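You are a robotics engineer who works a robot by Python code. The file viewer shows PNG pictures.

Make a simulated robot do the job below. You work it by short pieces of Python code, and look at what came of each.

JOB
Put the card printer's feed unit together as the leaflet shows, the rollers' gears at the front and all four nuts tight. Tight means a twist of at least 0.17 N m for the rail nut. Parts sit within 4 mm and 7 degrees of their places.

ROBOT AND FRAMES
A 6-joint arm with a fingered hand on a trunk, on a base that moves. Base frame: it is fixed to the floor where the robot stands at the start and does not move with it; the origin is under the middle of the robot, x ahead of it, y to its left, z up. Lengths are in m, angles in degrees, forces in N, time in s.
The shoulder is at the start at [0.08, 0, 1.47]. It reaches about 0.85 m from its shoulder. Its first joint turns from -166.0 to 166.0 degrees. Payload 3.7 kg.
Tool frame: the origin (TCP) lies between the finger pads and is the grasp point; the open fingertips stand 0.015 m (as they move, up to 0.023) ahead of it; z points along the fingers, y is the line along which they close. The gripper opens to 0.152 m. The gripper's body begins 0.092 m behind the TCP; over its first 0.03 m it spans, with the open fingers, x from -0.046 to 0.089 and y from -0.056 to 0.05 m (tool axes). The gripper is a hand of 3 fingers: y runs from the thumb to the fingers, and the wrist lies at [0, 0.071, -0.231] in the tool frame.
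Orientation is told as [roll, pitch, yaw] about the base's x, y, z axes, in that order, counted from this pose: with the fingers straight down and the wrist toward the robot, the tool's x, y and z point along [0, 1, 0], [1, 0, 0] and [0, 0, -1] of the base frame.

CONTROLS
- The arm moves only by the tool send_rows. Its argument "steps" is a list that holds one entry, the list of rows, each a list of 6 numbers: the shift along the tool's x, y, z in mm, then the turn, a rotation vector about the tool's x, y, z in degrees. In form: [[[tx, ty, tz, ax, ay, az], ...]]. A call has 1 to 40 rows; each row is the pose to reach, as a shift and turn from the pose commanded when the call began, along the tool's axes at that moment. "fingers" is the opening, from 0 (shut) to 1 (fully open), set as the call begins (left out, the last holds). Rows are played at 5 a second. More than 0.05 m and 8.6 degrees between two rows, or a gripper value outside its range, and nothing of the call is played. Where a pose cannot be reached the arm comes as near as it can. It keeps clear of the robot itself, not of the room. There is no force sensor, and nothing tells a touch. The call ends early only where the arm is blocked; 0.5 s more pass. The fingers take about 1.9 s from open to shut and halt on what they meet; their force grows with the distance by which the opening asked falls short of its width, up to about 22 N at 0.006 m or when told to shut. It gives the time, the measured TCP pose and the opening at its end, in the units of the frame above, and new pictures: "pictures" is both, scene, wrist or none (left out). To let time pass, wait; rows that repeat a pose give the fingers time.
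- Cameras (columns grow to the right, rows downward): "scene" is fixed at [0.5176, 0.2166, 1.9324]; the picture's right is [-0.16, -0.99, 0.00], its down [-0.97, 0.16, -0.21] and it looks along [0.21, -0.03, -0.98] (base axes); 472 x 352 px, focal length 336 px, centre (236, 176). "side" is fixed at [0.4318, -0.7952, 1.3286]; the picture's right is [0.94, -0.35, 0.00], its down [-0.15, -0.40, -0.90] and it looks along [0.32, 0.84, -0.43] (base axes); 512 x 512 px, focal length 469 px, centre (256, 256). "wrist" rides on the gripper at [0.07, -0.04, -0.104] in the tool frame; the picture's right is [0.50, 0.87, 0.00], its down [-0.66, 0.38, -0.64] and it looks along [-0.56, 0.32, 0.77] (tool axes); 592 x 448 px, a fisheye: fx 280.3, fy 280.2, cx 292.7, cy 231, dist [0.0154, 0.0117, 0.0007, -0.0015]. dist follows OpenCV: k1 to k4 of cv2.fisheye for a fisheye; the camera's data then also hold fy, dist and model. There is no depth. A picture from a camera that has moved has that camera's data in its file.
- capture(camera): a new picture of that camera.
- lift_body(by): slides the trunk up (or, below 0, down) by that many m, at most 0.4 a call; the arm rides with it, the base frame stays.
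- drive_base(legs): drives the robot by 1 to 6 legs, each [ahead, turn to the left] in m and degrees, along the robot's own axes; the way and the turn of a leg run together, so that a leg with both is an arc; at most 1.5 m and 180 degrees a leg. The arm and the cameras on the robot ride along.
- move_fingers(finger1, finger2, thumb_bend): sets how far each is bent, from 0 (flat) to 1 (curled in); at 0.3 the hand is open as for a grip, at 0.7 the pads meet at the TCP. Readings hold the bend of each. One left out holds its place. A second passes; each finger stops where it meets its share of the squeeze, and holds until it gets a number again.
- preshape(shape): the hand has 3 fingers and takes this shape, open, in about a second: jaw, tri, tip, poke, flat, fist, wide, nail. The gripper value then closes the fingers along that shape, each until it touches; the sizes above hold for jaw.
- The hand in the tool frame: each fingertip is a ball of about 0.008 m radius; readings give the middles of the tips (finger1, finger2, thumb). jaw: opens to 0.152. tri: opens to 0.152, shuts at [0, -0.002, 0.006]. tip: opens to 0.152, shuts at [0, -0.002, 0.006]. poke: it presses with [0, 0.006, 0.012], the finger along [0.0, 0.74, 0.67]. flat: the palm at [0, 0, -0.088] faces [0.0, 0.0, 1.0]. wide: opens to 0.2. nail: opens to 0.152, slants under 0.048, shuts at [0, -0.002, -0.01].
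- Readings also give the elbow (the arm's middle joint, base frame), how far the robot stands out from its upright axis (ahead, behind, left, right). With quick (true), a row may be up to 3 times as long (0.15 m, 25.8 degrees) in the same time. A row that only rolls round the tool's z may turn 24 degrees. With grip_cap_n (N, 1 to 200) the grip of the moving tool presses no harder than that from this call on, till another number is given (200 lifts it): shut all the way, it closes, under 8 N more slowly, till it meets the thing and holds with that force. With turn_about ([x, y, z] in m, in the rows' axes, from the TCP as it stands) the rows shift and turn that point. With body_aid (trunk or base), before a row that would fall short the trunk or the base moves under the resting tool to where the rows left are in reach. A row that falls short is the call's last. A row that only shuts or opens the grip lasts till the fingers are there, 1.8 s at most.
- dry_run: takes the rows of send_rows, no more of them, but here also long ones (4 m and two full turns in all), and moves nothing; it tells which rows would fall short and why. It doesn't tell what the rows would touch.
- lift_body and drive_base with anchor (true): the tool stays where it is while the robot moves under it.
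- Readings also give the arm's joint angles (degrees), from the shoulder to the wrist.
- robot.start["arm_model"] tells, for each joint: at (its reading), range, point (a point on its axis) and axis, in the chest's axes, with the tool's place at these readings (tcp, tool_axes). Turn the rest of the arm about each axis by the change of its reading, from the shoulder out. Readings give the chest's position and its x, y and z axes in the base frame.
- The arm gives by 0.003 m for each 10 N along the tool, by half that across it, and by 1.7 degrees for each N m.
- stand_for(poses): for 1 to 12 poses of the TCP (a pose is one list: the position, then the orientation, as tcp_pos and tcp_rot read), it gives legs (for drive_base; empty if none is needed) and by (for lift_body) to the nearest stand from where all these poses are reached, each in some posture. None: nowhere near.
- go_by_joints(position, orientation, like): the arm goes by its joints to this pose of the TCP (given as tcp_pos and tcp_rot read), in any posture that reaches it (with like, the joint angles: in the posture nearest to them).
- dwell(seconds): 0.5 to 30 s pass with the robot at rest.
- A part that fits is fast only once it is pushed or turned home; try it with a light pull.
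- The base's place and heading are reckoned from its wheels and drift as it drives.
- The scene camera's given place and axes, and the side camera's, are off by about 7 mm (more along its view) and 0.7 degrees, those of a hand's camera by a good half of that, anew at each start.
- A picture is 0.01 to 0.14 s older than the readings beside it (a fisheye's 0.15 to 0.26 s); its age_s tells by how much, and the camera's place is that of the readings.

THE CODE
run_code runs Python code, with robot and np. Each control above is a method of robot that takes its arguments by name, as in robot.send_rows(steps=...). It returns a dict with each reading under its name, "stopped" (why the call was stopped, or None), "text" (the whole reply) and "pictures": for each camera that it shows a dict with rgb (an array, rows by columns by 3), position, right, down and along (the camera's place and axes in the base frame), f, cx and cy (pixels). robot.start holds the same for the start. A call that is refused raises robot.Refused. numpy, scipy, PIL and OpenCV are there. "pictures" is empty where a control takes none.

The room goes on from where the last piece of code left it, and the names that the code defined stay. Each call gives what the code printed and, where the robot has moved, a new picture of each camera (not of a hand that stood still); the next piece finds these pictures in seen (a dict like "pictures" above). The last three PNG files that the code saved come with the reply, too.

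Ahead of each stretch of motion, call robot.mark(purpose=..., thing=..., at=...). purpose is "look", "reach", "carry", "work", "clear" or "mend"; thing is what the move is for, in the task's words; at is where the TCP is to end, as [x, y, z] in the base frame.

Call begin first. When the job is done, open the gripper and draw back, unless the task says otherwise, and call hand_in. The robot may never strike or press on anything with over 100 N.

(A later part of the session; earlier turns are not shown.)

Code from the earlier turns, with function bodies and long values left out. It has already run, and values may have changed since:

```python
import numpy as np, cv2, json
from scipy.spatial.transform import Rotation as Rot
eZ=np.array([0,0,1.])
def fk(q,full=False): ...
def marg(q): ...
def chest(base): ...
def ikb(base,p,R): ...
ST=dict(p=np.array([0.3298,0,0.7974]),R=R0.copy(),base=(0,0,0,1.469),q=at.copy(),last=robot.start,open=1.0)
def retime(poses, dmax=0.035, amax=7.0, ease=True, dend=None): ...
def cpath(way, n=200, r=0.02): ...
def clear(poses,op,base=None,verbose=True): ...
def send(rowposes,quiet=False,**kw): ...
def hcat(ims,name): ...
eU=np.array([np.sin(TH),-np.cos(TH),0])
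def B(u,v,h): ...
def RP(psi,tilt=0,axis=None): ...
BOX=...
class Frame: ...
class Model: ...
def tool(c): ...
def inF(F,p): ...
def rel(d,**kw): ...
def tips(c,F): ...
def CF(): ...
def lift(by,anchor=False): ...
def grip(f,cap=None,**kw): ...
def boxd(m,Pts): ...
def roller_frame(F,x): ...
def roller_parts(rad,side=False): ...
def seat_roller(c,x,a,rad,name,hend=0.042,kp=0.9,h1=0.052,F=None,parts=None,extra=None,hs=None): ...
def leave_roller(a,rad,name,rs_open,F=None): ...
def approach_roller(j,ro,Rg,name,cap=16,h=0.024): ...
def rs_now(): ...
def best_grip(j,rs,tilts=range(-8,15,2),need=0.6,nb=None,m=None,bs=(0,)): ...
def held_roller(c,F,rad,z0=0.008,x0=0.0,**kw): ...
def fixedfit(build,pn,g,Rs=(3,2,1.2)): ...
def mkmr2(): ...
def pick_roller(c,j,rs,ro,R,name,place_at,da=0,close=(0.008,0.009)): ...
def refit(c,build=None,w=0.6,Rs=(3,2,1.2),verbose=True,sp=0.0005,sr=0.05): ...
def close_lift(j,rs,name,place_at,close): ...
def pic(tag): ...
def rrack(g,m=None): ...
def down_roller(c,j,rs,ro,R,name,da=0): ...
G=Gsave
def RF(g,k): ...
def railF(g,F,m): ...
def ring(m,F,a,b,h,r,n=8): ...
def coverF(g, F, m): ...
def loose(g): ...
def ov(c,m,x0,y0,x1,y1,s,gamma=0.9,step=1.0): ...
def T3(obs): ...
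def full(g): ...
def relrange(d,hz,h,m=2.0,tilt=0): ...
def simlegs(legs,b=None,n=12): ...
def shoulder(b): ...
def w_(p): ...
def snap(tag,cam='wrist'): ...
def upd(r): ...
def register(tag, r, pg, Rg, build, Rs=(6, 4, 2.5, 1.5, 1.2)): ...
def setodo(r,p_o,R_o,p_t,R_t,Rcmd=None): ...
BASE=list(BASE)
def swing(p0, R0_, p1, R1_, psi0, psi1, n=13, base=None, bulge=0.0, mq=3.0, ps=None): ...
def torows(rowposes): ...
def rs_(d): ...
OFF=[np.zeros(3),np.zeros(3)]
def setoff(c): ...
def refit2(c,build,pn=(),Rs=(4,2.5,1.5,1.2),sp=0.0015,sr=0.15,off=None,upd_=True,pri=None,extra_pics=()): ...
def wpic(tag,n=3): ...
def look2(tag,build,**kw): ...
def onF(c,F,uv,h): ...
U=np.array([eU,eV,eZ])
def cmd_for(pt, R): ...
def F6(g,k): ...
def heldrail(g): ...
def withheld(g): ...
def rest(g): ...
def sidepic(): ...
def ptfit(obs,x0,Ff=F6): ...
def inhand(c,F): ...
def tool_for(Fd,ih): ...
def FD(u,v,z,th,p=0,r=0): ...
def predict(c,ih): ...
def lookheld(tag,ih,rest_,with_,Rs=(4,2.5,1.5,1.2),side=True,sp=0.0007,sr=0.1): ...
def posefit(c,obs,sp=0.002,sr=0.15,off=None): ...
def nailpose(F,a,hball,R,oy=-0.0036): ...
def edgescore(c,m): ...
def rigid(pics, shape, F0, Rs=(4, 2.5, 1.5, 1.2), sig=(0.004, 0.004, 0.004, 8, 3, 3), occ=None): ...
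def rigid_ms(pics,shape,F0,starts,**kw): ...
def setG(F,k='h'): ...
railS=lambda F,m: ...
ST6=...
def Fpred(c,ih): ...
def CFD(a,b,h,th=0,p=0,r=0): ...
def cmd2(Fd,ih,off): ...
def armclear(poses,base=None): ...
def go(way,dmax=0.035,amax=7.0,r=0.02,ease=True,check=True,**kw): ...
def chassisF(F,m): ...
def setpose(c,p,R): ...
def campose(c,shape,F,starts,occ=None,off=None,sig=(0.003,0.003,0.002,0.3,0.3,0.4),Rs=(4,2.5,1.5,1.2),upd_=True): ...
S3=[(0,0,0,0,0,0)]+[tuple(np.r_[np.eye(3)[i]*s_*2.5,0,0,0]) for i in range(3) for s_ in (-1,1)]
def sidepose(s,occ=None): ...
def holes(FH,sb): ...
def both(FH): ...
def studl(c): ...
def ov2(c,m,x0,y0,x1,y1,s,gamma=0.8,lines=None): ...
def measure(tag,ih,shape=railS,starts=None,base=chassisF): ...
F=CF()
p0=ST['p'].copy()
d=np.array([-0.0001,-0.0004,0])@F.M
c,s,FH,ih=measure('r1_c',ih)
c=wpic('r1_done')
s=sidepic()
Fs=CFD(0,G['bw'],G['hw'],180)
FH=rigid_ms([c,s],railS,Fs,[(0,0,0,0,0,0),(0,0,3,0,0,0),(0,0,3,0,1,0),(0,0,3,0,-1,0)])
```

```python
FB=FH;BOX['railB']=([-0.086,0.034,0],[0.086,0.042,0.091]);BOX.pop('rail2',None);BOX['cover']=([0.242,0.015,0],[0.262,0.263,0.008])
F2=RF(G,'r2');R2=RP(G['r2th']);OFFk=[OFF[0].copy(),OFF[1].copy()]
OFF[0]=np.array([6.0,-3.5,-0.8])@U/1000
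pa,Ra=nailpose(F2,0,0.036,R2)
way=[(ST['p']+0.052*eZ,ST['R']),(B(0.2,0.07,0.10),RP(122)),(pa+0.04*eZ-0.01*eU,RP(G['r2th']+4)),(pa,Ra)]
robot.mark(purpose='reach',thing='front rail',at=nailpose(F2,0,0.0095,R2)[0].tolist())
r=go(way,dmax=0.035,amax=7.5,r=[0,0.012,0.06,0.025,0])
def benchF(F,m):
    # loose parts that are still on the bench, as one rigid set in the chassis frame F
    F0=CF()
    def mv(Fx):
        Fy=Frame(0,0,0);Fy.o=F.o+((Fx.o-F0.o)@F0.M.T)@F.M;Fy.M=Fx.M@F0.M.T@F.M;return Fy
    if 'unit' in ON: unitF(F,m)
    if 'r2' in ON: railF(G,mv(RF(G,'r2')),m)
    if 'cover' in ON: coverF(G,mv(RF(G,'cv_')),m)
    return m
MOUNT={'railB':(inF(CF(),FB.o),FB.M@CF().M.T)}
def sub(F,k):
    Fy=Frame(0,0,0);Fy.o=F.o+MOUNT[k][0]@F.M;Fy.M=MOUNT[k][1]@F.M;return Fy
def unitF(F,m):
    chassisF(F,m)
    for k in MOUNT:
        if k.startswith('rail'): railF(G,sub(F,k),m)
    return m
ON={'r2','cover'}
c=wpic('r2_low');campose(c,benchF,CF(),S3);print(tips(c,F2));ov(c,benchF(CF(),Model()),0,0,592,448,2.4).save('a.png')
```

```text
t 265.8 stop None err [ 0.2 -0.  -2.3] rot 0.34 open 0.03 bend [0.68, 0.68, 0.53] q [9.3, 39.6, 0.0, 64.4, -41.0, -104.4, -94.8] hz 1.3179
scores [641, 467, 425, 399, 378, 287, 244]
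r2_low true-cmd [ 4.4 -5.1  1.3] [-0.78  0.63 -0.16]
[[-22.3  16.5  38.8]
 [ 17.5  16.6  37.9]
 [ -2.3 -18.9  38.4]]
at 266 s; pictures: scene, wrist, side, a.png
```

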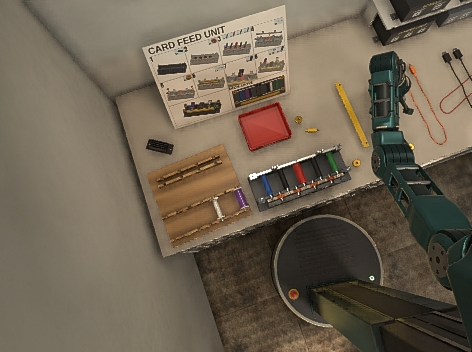

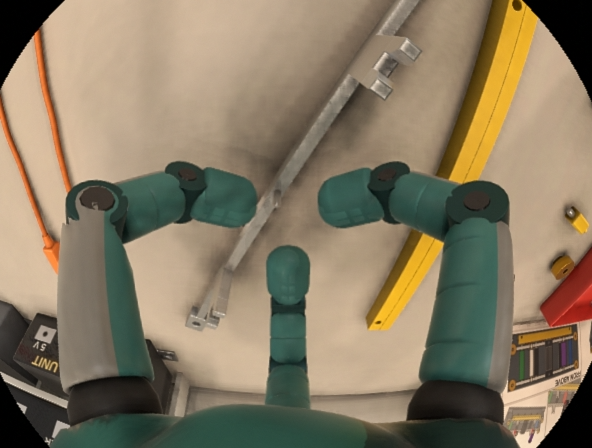

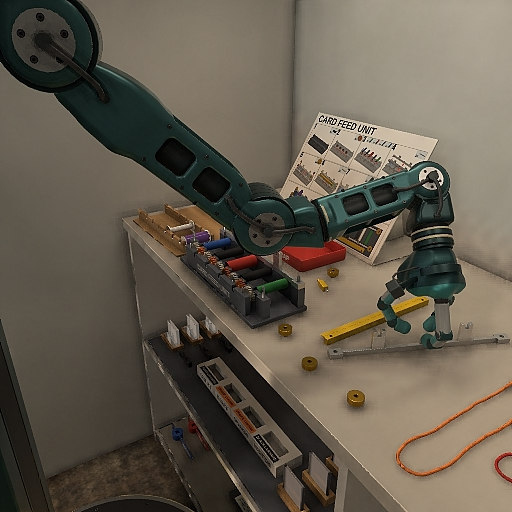

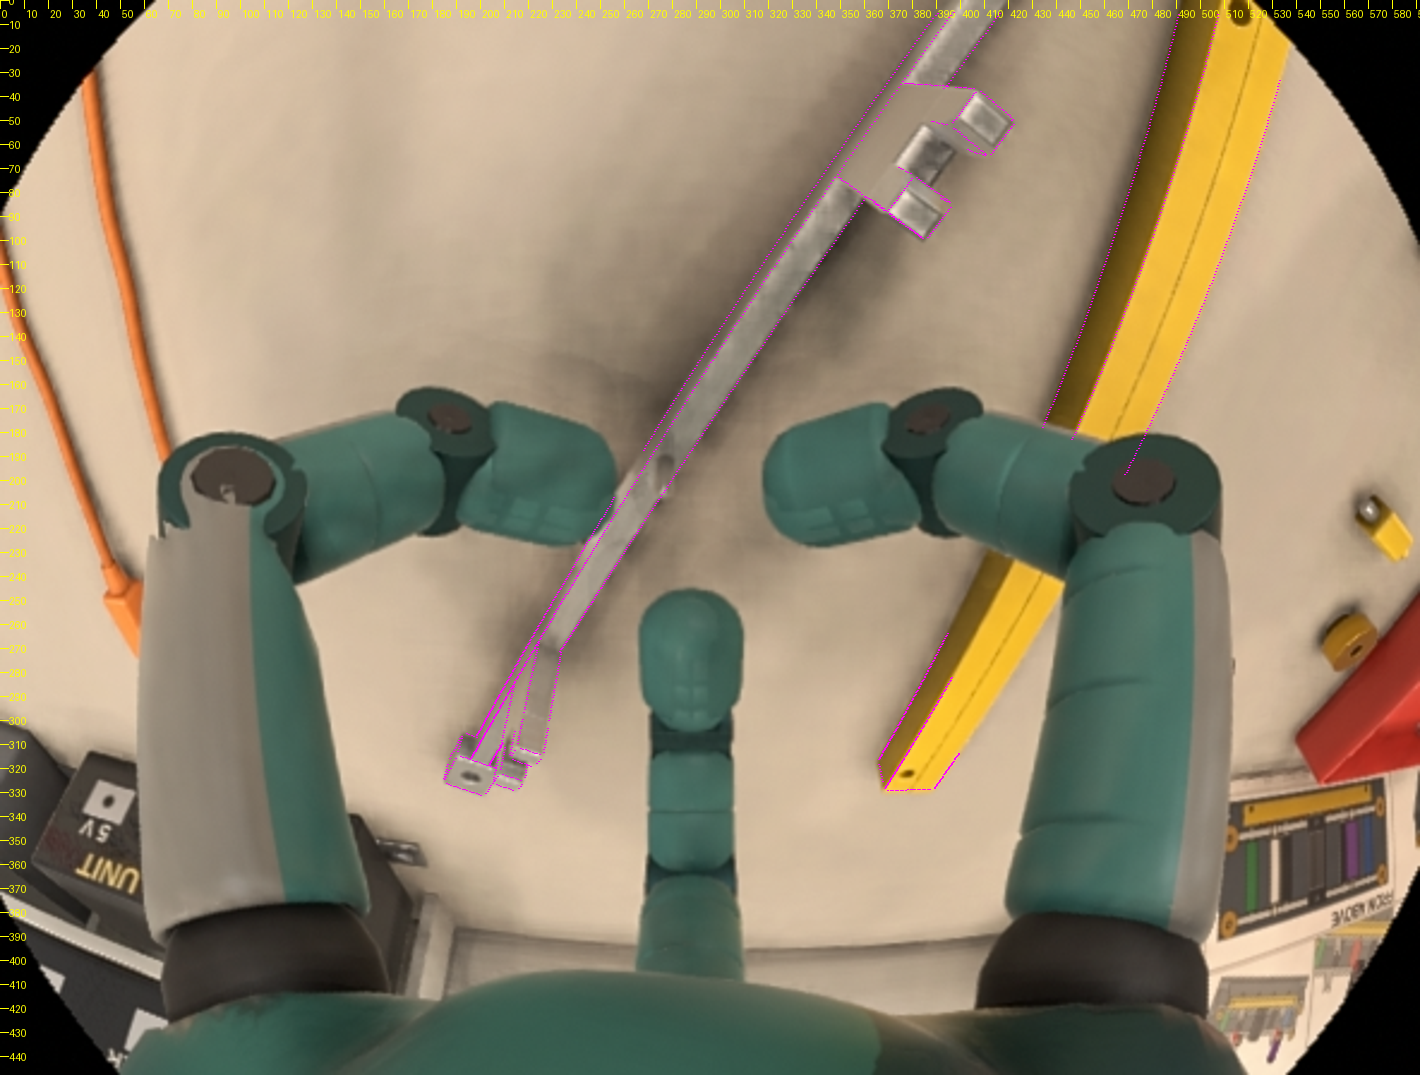

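```python
pa,Ra=nailpose(F2,0,0.0118,R2,oy=-0.0042)
r=go([(pa+0.014*eZ,Ra),(pa,Ra)],dmax=0.007,amax=2,r=0.003)
c=wpic('r2_down');campose(c,benchF,CF(),S3,sig=(0.0015,0.0015,0.0015,0.2,0.2,0.2));t=tips(c,F2);print(t);ov(c,benchF(CF(),Model()),130,0,592,380,2.6).save('a.png')
```

```text
t 267.2 stop None err [ 0.4  0.8 -0.8] rot 0.54 open 0.0301 bend [0.68, 0.68, 0.53] q [9.2, 39.0, 0.0, 59.9, -40.5, -100.0, -90.9] hz 1.3179
scores [613, 613, 590, 513, 512, 464, 224]
r2_down true-cmd [ 4.9 -4.7  0.5] [-0.51  0.67 -0.22]
[[-19.8  15.9  11.3]
 [ 20.   15.9  11.2]
 [  0.1 -19.5  11.4]]
at 267 s; pictures: scene, wrist, side, a.png
```

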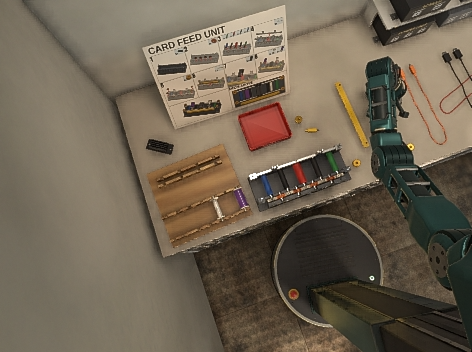

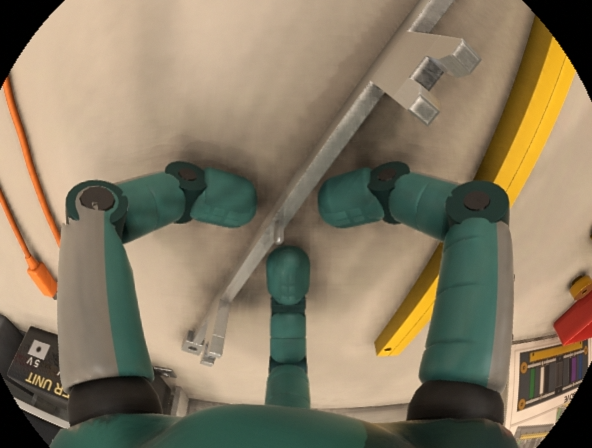

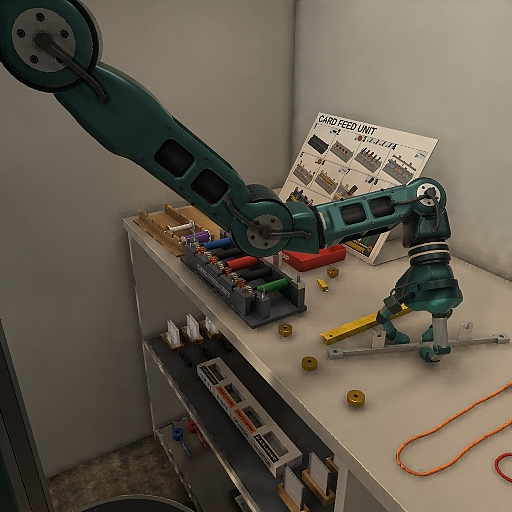

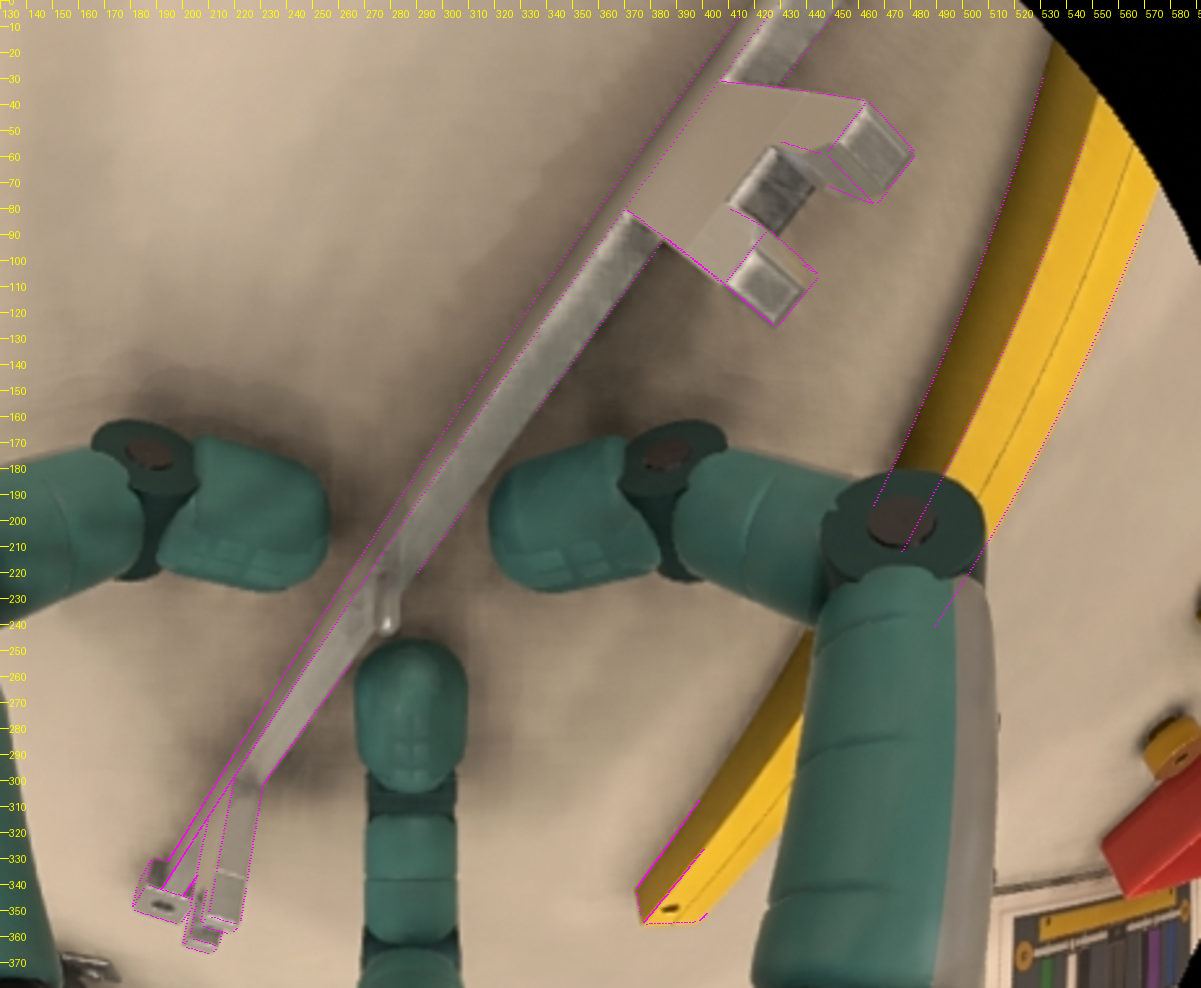

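```python
k=pic('r1b_touch');Fk=rigid_ms([k],railS,FD(0.1861,0.2259,G['bz'],85.58),ST6[:3],sig=(0.002,0.002,0.002,0.5,0.5,1),Rs=(3,2,1.2));t0_=inF(Fk,tool(k)[0]+tool(k)[1]@np.array([0,0,-0.01]))*1000
Fn=rigid_ms([c],railS,F2,ST6[:3],sig=(0.002,0.002,0.002,0.5,0.5,1),Rs=(3,2,1.2));t1_=inF(Fn,tool(c)[0]+tool(c)[1]@np.array([0,0,-0.01]))*1000;print(t0_,t1_)
dz=(t1_[2]-(t0_[2]-0.3))/1000;print(dz);assert 0<dz<0.003
r=rel(-dz*eZ,dmax=0.003)
r=send([(ST['p'],ST['R'])]*7,fingers=0,grip_cap_n=6);print(r['fingertips'])
c=wpic('r2_shut');s=sidepic();setpose(c,c['cp']+OFF[0],Rot.from_rotvec(OFF[1]).as_matrix()@c['cR'])
FH=rigid_ms([c,s],railS,F2,ST6);setG(FH);print(tips(c,FH));ih=inhand(c,FH)
ov(c,railS(FH,Model()),130,0,520,380,2.6).save('a.png')
```

```text
scores [520, 399, 373]
scores [474, 400, 381]
[-0.327   3.9059 10.9384] [ 0.5138  3.821  11.132 ]
0.0004936372820646131
t 267.9 stop None err [ 0.5  0.8 -0.4] rot 0.6 open 0.0308 bend [0.68, 0.68, 0.54] q [9.2, 39.2, 0.0, 59.4, -40.4, -99.8, -90.7] hz 1.3159
t 269.7 stop None err [0.4 0.9 0. ] rot 0.43 open 0.0094 bend [0.75, 0.75, 0.58] q [9.2, 39.2, 0.0, 59.4, -40.5, -99.7, -90.7] hz 1.316
[[0.0083, 0.0053, -0.0116], [-0.0072, 0.0041, -0.01], [-0.0007, -0.0148, -0.0105]]
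scores [697, 693, 670, 629, 503, 487, 476, 474, 467, 404, 399, 376]
pose [348.16 140.7   -4.72  66.52  -0.13  -0.24]
[[-7.1 10.6 11.9]
 [ 8.4  9.5 10.4]
 [ 1.9 -9.4 10.7]]
at 270 s; pictures: scene, wrist, side, a.png
```

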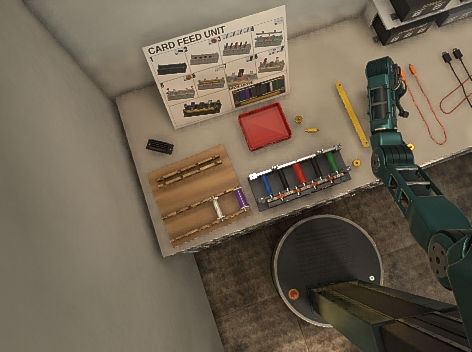

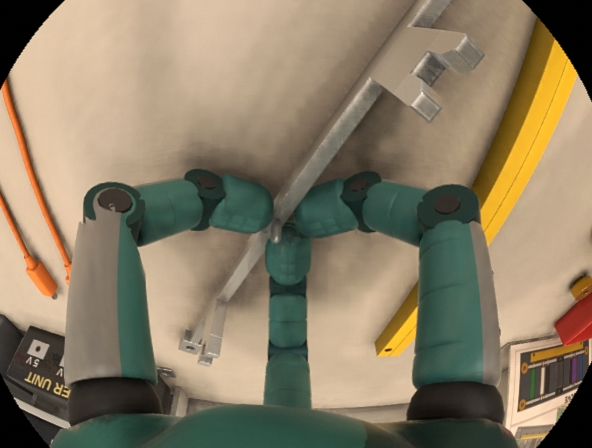

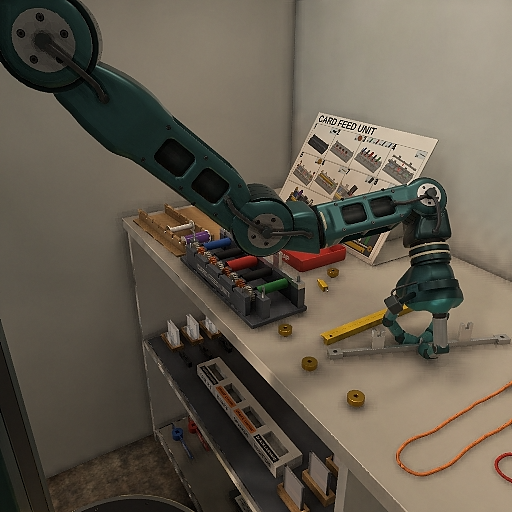

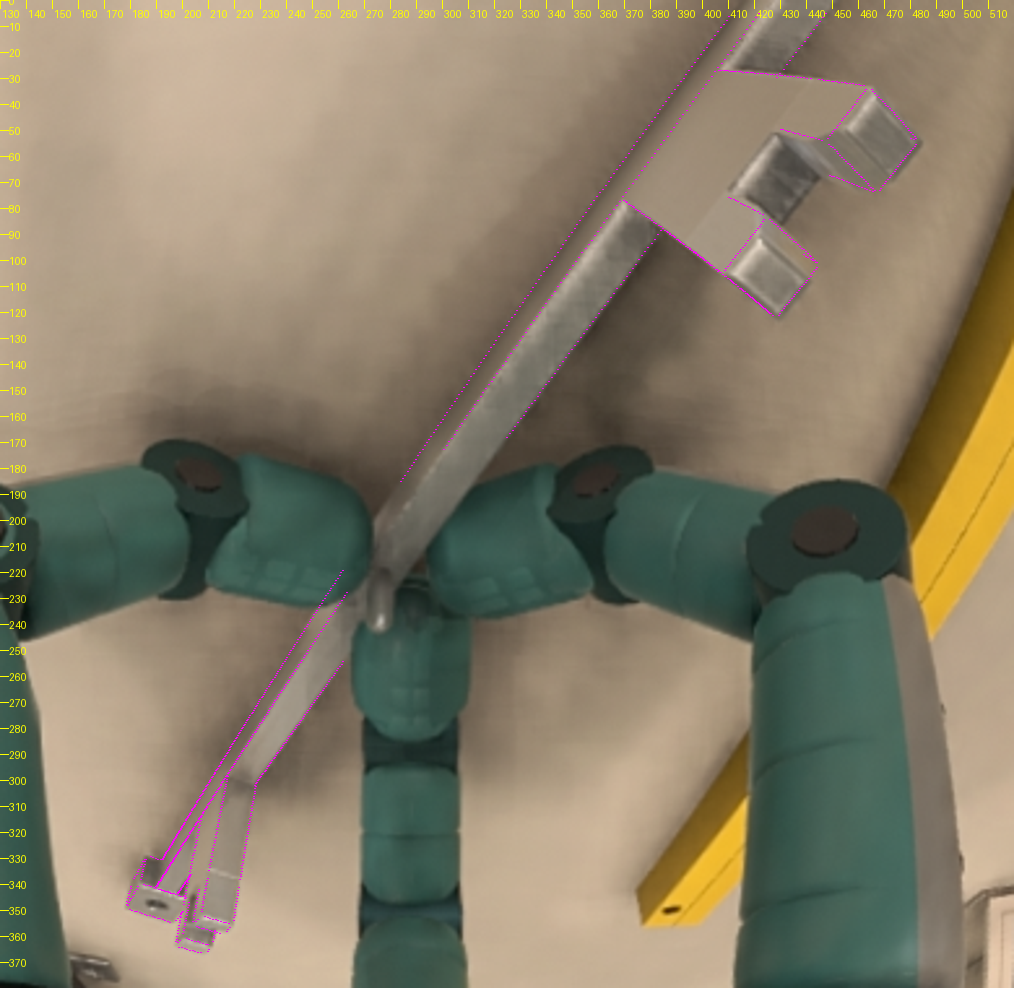

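```python
robot.mark(purpose='carry',thing='front rail',at=CF()(0,-G['bw'],0.055).tolist())
p0=ST['p'].copy();r=send([(p0+h*eZ,ST['R']) for h in (0.001,0.004,0.008)]);print(r['fingertips'])
c=wpic('r2_lift');s=sidepic();ON={'cover'}
campose(c,benchF,CF(),S3[:1],sig=(0.0005,0.0005,0.0005,0.07,0.07,0.07),Rs=(2,1.2),off=[OFF[0]-0.0005*eZ,OFF[1]])
FH=rigid_ms([c,s],railS,Fpred(c,ih),ST6);setG(FH);print(tips(c,FH));ih=inhand(c,FH)
hcat([ov(c,railS(FH,Model()),130,0,500,380,2.4),ov(s,railS(FH,Model()),322,280,512,380,5)],'a.png')
```

```text
t 270.8 stop None err [ 0.2  0.5 -1.2] rot 0.48 open 0.009 bend [0.75, 0.75, 0.58] q [9.2, 39.1, 0.0, 61.2, -40.7, -101.1, -91.9] hz 1.316
[[0.0083, 0.0053, -0.0116], [-0.0062, 0.0037, -0.011], [-0.0007, -0.0148, -0.0105]]
scores [43]
r2_lift true-cmd [ 4.7 -4.7  0.3] [-0.47  0.68 -0.17]
scores [677, 676, 580, 502, 466, 455, 447, 408, 382, 378, 360, 351]
pose [347.94 140.52   3.92  65.51   0.57  -2.72]
[[-7.1 10.1 11.5]
 [ 7.5  8.8 10.8]
 [ 2.3 -9.7  9.4]]
at 271 s; pictures: scene, wrist, side, a.png
```

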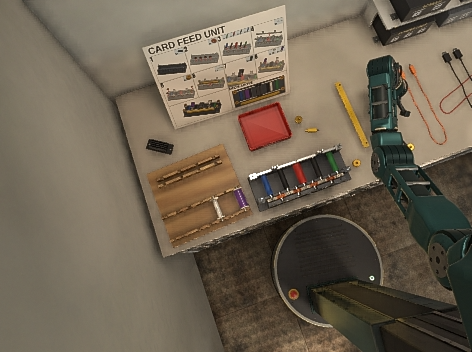

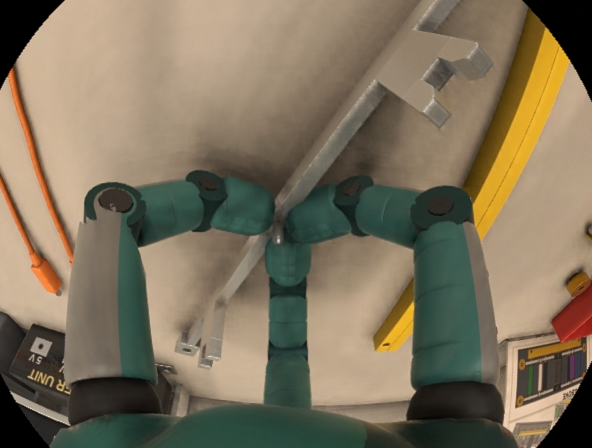

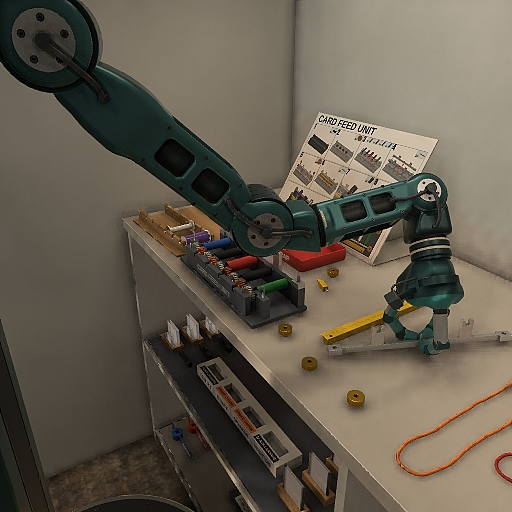

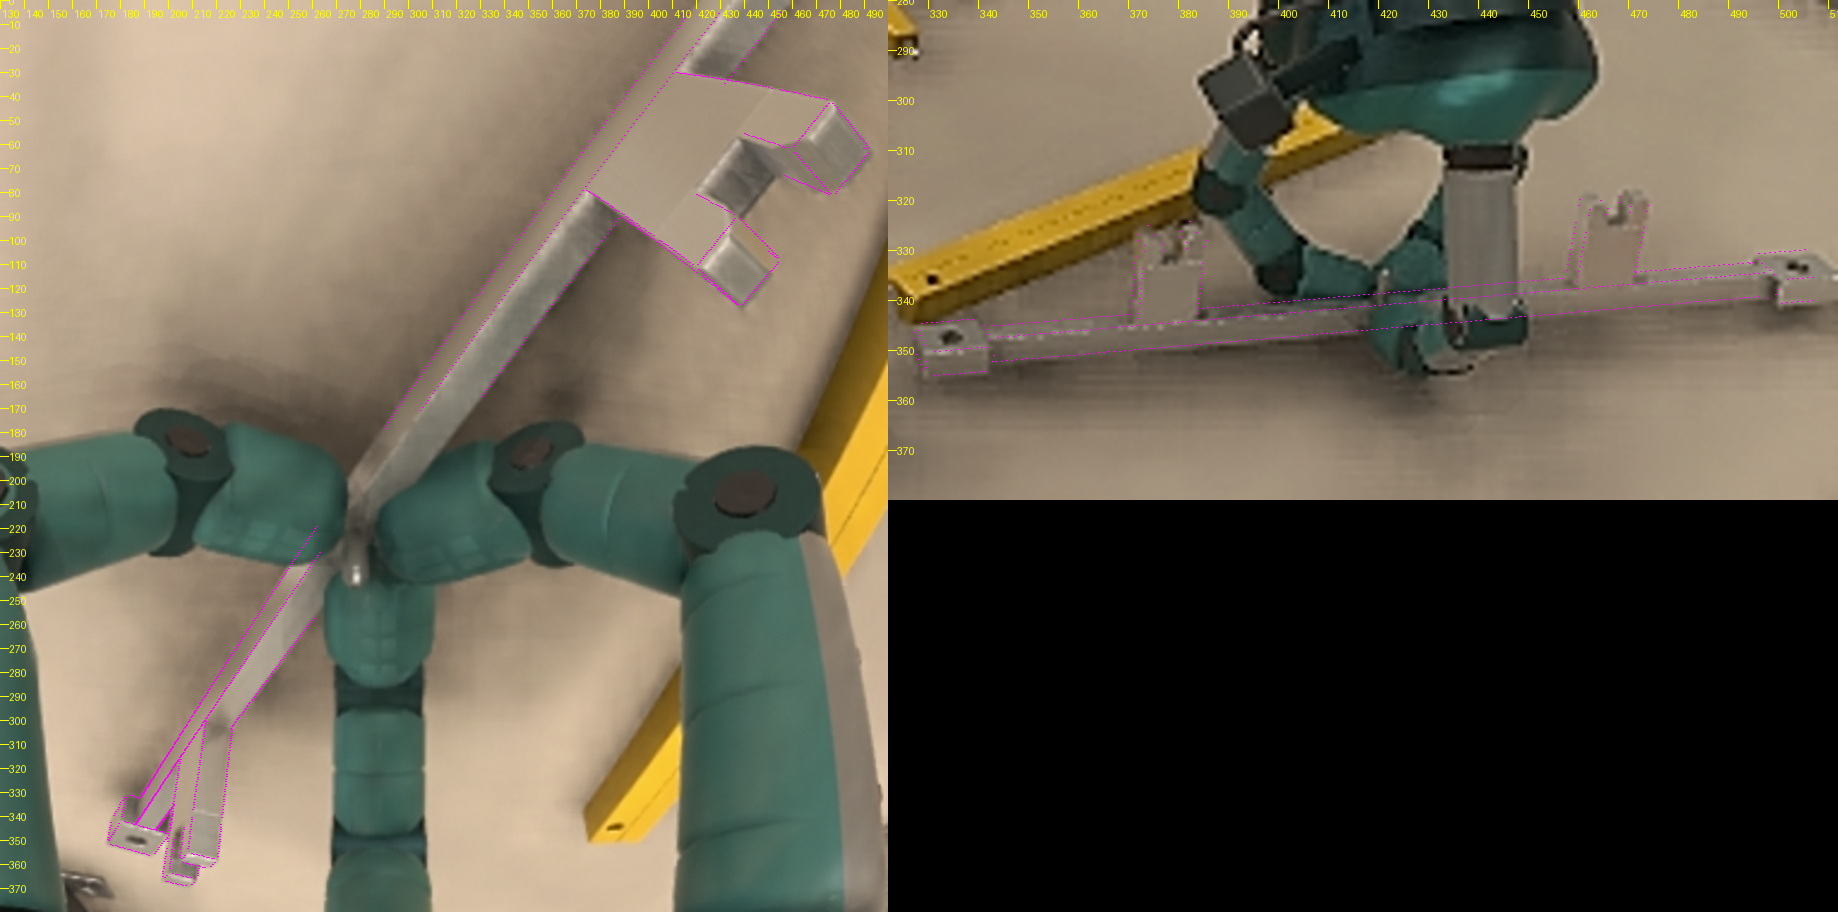

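```python
def partclear(rows,ih,pts,base,m):
    d1=d2=9
    for p,R in rows:
        F=Frame(0,0,0);F.o=p+OFF[0]+R@ih[0];F.M=(R@ih[1]).T;P_=F.o+pts@F.M;d1=min(d1,boxd(m,P_).min())
        q=ikb(base,p,R);o,Rb=chest(base);ps=fk(q,True)[2];S_=o+Rb@np.array([0.08,0,0]);E=o+Rb@ps[2];Wr=o+Rb@ps[4]
        C=np.array([E+(Wr-E)*t for t in (0,0.25,0.5)]+[E+(S_-E)*t for t in (0.25,0.5)]);d2=min(d2,np.linalg.norm(P_[:,None]-C[None],axis=2).min()-0.06)
    return d1,d2
def obst():
    m=unitF(CF(),Model())
    for sa in (-1,1):
        for sb in (-1,1): m.box(CF(),sa*0.145-0.003,sa*0.145+0.003,sb*G['bw']-0.003,sb*G['bw']+0.003,0,0.069)
    return m
RP_=np.array([(a,0,0) for a in np.linspace(-0.156,0.156,40)]+[(a,0,0.043) for a in (-0.085,-0.065,0.065,0.085)])
LZ=0.075;b2=(*BASE,ST['base'][3]+LZ);OFFc=[OFFk[0].copy(),OFFk[1].copy()]
way=[cmd2(FD(0.27,0.075,0.105,105,0,-2),ih,OFF),cmd2(FD(0.13,-0.005,0.105,150),ih,OFFc),cmd2(CFD(0.01,-G['bw']+0.002,0.098,177),ih,OFFc),cmd2(CFD(0,-G['bw'],0.078,180),ih,OFFc)]
path=cpath([(ST['p']+LZ*eZ,ST['R'])]+way,r=[0,0.04,0.05,0.012,0]);rows=retime(path,0.022,5.5);qs=clear(rows,0.05,base=b2)
print(len(rows),min(marg(q) for q in qs),armclear(rows,b2),partclear(rows[:-3],ih,RP_,b2,obst()))
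```

```text
clear {'chassis': -0.007, 'railB': 0.032}
qmin [ -40.   -5.    0.   66.  -41. -102. -156.] qmax [  9.  37.   0. 133. -18. -91. -95.] nan 0 maxstep 7.3
24 13.123459040248335 0.130647713938641 (np.float64(0.015132883165092675), np.float64(0.12372784402569756))
at 271 s; pictures: none, as the robot has not moved
```

```python
r=lift(LZ)
r=go(way,dmax=0.022,amax=5.5,r=[0,0.04,0.05,0.012,0]);print(r['fingertips'])
OFF[0],OFF[1]=OFFc[0].copy(),OFFc[1].copy()
c=wpic('r2_over');s=sidepic();setpose(c,c['cp']+OFF[0],Rot.from_rotvec(OFF[1]).as_matrix()@c['cR']);occ=railS(Fpred(c,ih),Model())
campose(c,unitF,CF(),S3,occ=occ)
FH=rigid_ms([c,s],railS,Fpred(c,ih),ST6);setG(FH);print(tips(c,FH));print('right,left hole',holes(FH,-1));ih=inhand(c,FH)
def both(FH,shape=railS): return shape(FH,unitF(CF(),Model()))
hcat([ov2(c,both(FH),0,0,592,400,2),ov2(s,both(FH),175,205,320,315,6)],'a.png')
```

```text
t 272.2 stop None err [-0.7  0.6 -2.7] rot 0.48 open 0.009 bend [0.75, 0.75, 0.58] q [9.2, 39.1, 0.0, 60.5, -40.6, -100.6, -91.4] hz 1.3928
t 277.5 stop None err [-0.1 -0.7  0.5] rot 0.63 open 0.0081 bend [0.75, 0.75, 0.58] q [-39.3, -5.2, 0.0, 128.6, -17.2, -90.4, -155.4] hz 1.3928
[[0.0078, 0.0049, -0.0117], [-0.0065, 0.0038, -0.0095], [-0.0007, -0.0148, -0.0105]]
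scores [579, 579, 578, 569, 429, 397, 214]
r2_over true-cmd [ 4.2 -1.4  1. ] [-0.63  0.1  -0.27]
scores [734, 730, 717, 634, 535, 494, 491, 465, 437, 431, 409, 335]
pose [  -0.19  -39.68   75.4  -179.89    1.12   -3.54]
[[-6.7  9.3 15.1]
 [ 7.5  8.7 12.4]
 [ 2.  -9.9 11.3]]
right,left hole [[ 0.  -0.1 73.5]
 [ 0.1 -1.5 79.2]]
at 277 s; pictures: scene, wrist, side
```

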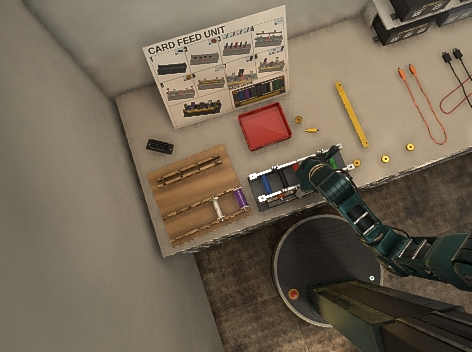

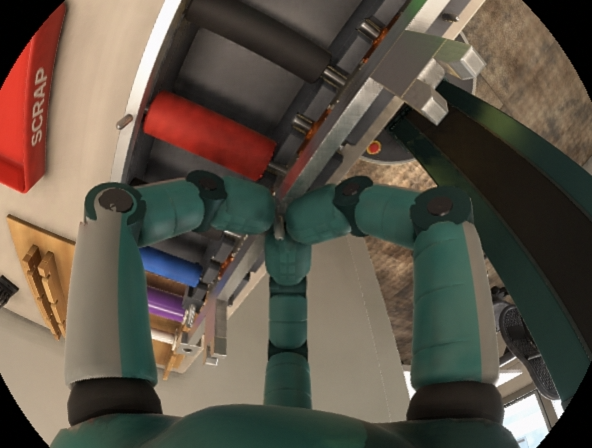

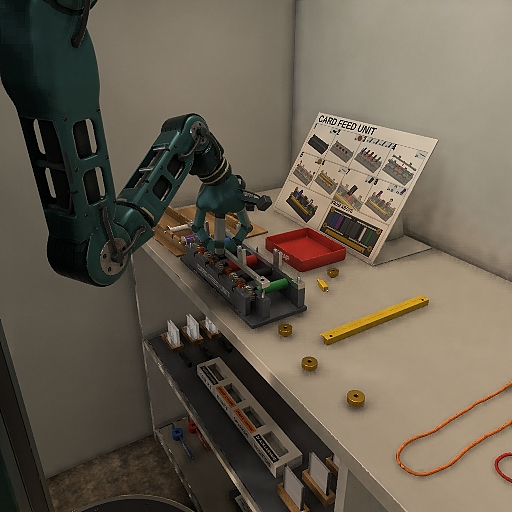

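View a.png

```text
The path a.png is not an absolute path, it should start with `/`. Maybe you meant /a.png?
```

```python
hcat([ov2(c,both(FH),100,0,540,400,2.3),ov2(s,both(FH),175,205,320,315,6)],'b.png')
```

```text
at 277 s; pictures: b.png
```

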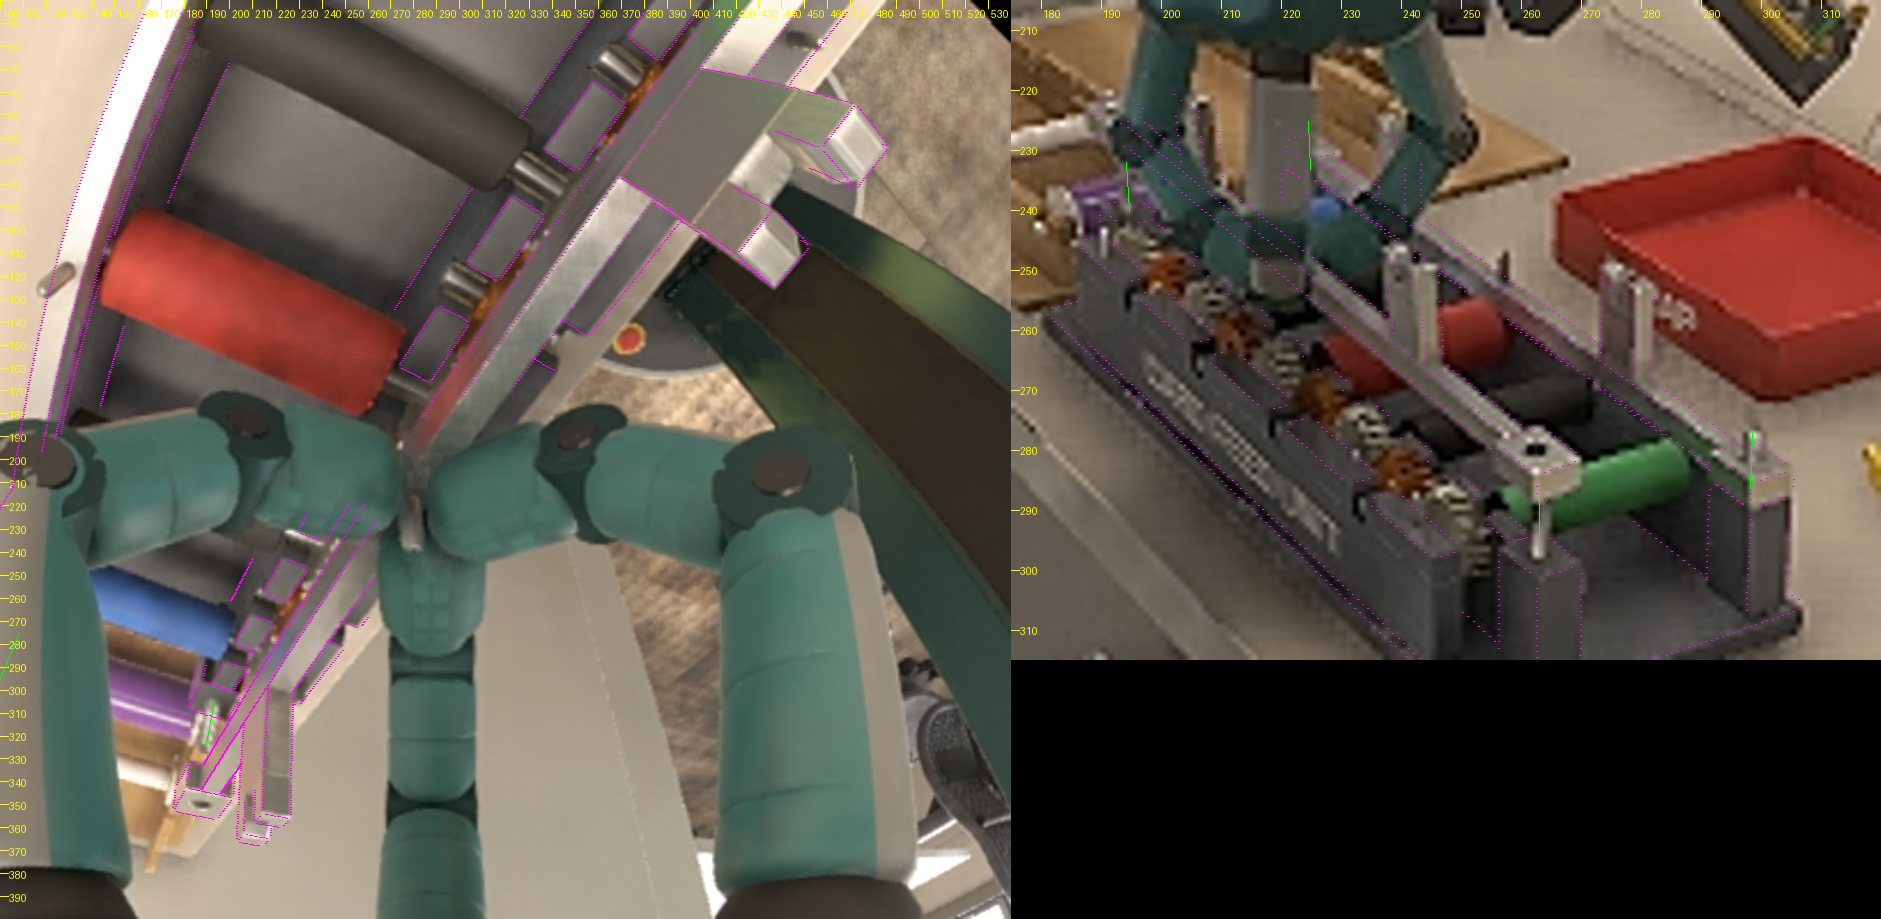

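```python
pc,Rc=cmd_for(*tool_for(CFD(0,-G['bw'],0.0715,180),ih))
r=go([(pc+0.003*eZ,Rc),(pc,Rc)],dmax=0.004,amax=1.5,r=0.002)
c,s,FH,ih=measure('r2_a',ih,base=unitF);print('right,left hole',holes(FH,-1));print(tips(c,FH))
hcat([ov2(c,both(FH),160,270,260,380,8),ov2(s,both(FH),180,205,300,315,8)],'a.png')
```

```text
t 278.8 stop None err [0.2 0.1 1.3] rot 0.58 open 0.0081 bend [0.75, 0.75, 0.58] q [-38.7, -2.7, 0.0, 125.8, -16.6, -93.2, -155.8] hz 1.3928
scores [546, 541, 458, 366, 249]
r2_a true-cmd [ 3.  -0.9  1.7] [-0.46  0.06 -0.51]
scores [736, 735, 735, 735, 735]
pose [ -1.42 -38.32  71.28 179.55  -0.02  -0.25]
right,left hole [[-1.2 -0.2 72.3]
 [-1.2  1.3 72.2]]
[[-6.7  9.3 15.1]
 [ 7.5  8.8 12.5]
 [ 2.  -9.9 11.3]]
at 279 s; pictures: scene, wrist, side, a.png
```

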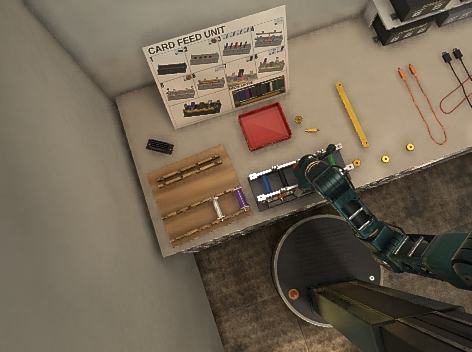

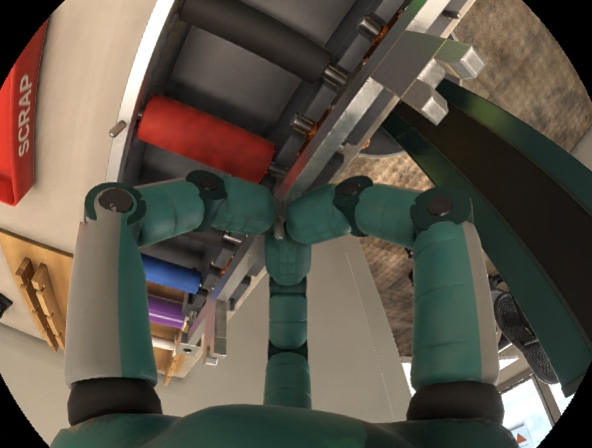

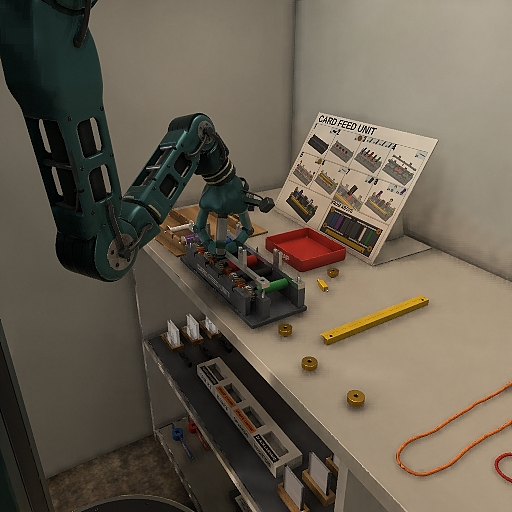

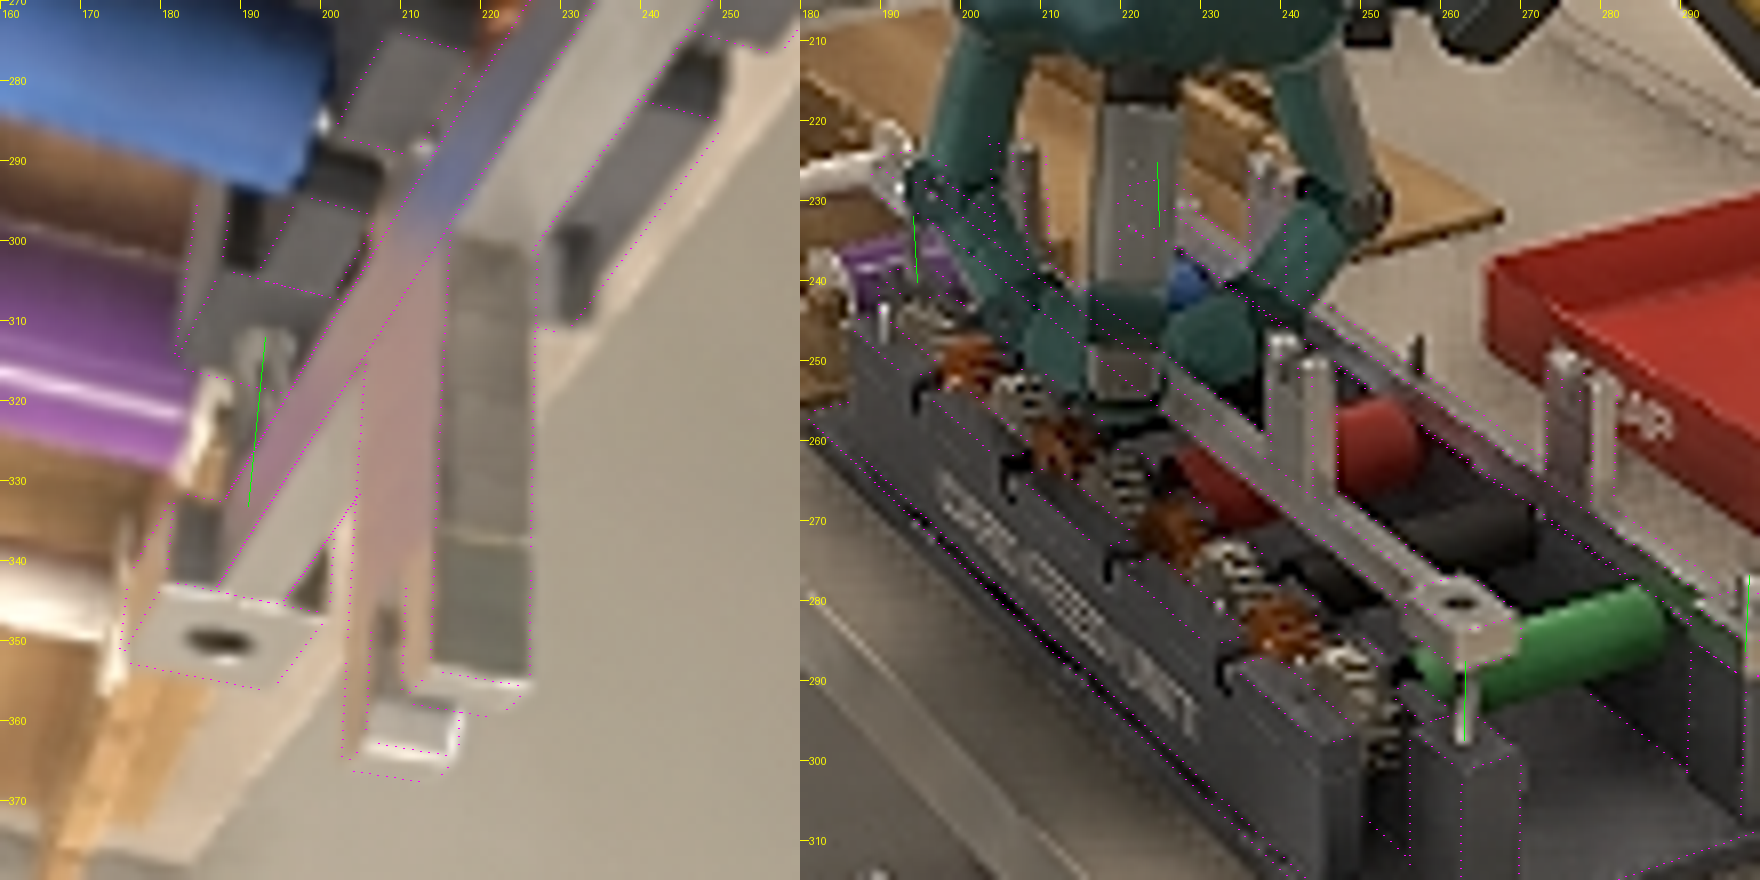

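```python
pc,Rc=cmd_for(*tool_for(CFD(-0.0001,-G['bw']+0.0001,0.0700,179.95),ih))
r=go([(pc,Rc)],dmax=0.002,amax=0.5)
c,s,FH,ih=measure('r2_a2',ih,base=unitF);hl=holes(FH,-1);print('right,left hole',hl)
if np.abs(hl[:,:2]).max()<0.85:
    p0=ST['p'].copy();d=np.array([-hl[:,0].mean()*0.7,-hl[:,1].mean()*0.7,0])@F.M/1000
    r=send([(p0+d-0.0005*eZ,ST['R']),(p0+d-0.002*eZ,ST['R']),(p0+d-0.0035*eZ,ST['R']),(p0+d-0.005*eZ,ST['R'])])
    c,s,FH,ih=measure('r2_b',ih,base=unitF);print('right,left hole',holes(FH,-1));print(tips(c,FH))
hcat([ov2(c,both(FH),160,270,260,380,8),ov2(s,both(FH),180,205,300,315,8)],'a.png')
```

```text
t 279.8 stop None err [ 0.7 -0.2  1. ] rot 0.44 open 0.0074 bend [0.75, 0.75, 0.58] q [-38.3, -2.6, 0.0, 125.2, -16.1, -93.2, -156.6] hz 1.3928
scores [518, 482, 456, 409, 266]
r2_a2 true-cmd [ 2.9 -0.8  0.2] [-0.43 -0.05 -0.39]
scores [768, 768, 768, 768, 768]
pose [  -0.5   -38.72   67.54 -179.99    0.14   -0.42]
right,left hole [[-0.3  0.6 68.1]
 [-0.3 -0.3 68.8]]
t 280.9 stop None err [-0.7 -0.6  0.3] rot 0.54 open 0.0074 bend [0.75, 0.75, 0.58] q [-38.3, -2.9, 0.0, 124.4, -16.1, -92.2, -156.3] hz 1.3928
scores [458, 448, 403, 365, 348]
r2_b true-cmd [ 2.8 -0.3  1.3] [-0.53  0.19 -0.3 ]
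scores [723, 718, 718, 663, 662]
pose [  -0.51  -38.33   63.28 -179.86    0.87   -0.51]
right,left hole [[-0.3  1.3 62. ]
 [-0.3 -0.2 66.4]]
[[ -6.2   8.6  14.7]
 [  7.6   8.6  12.9]
 [  2.1 -10.1  11.5]]
at 281 s; pictures: scene, wrist, side, a.png
```

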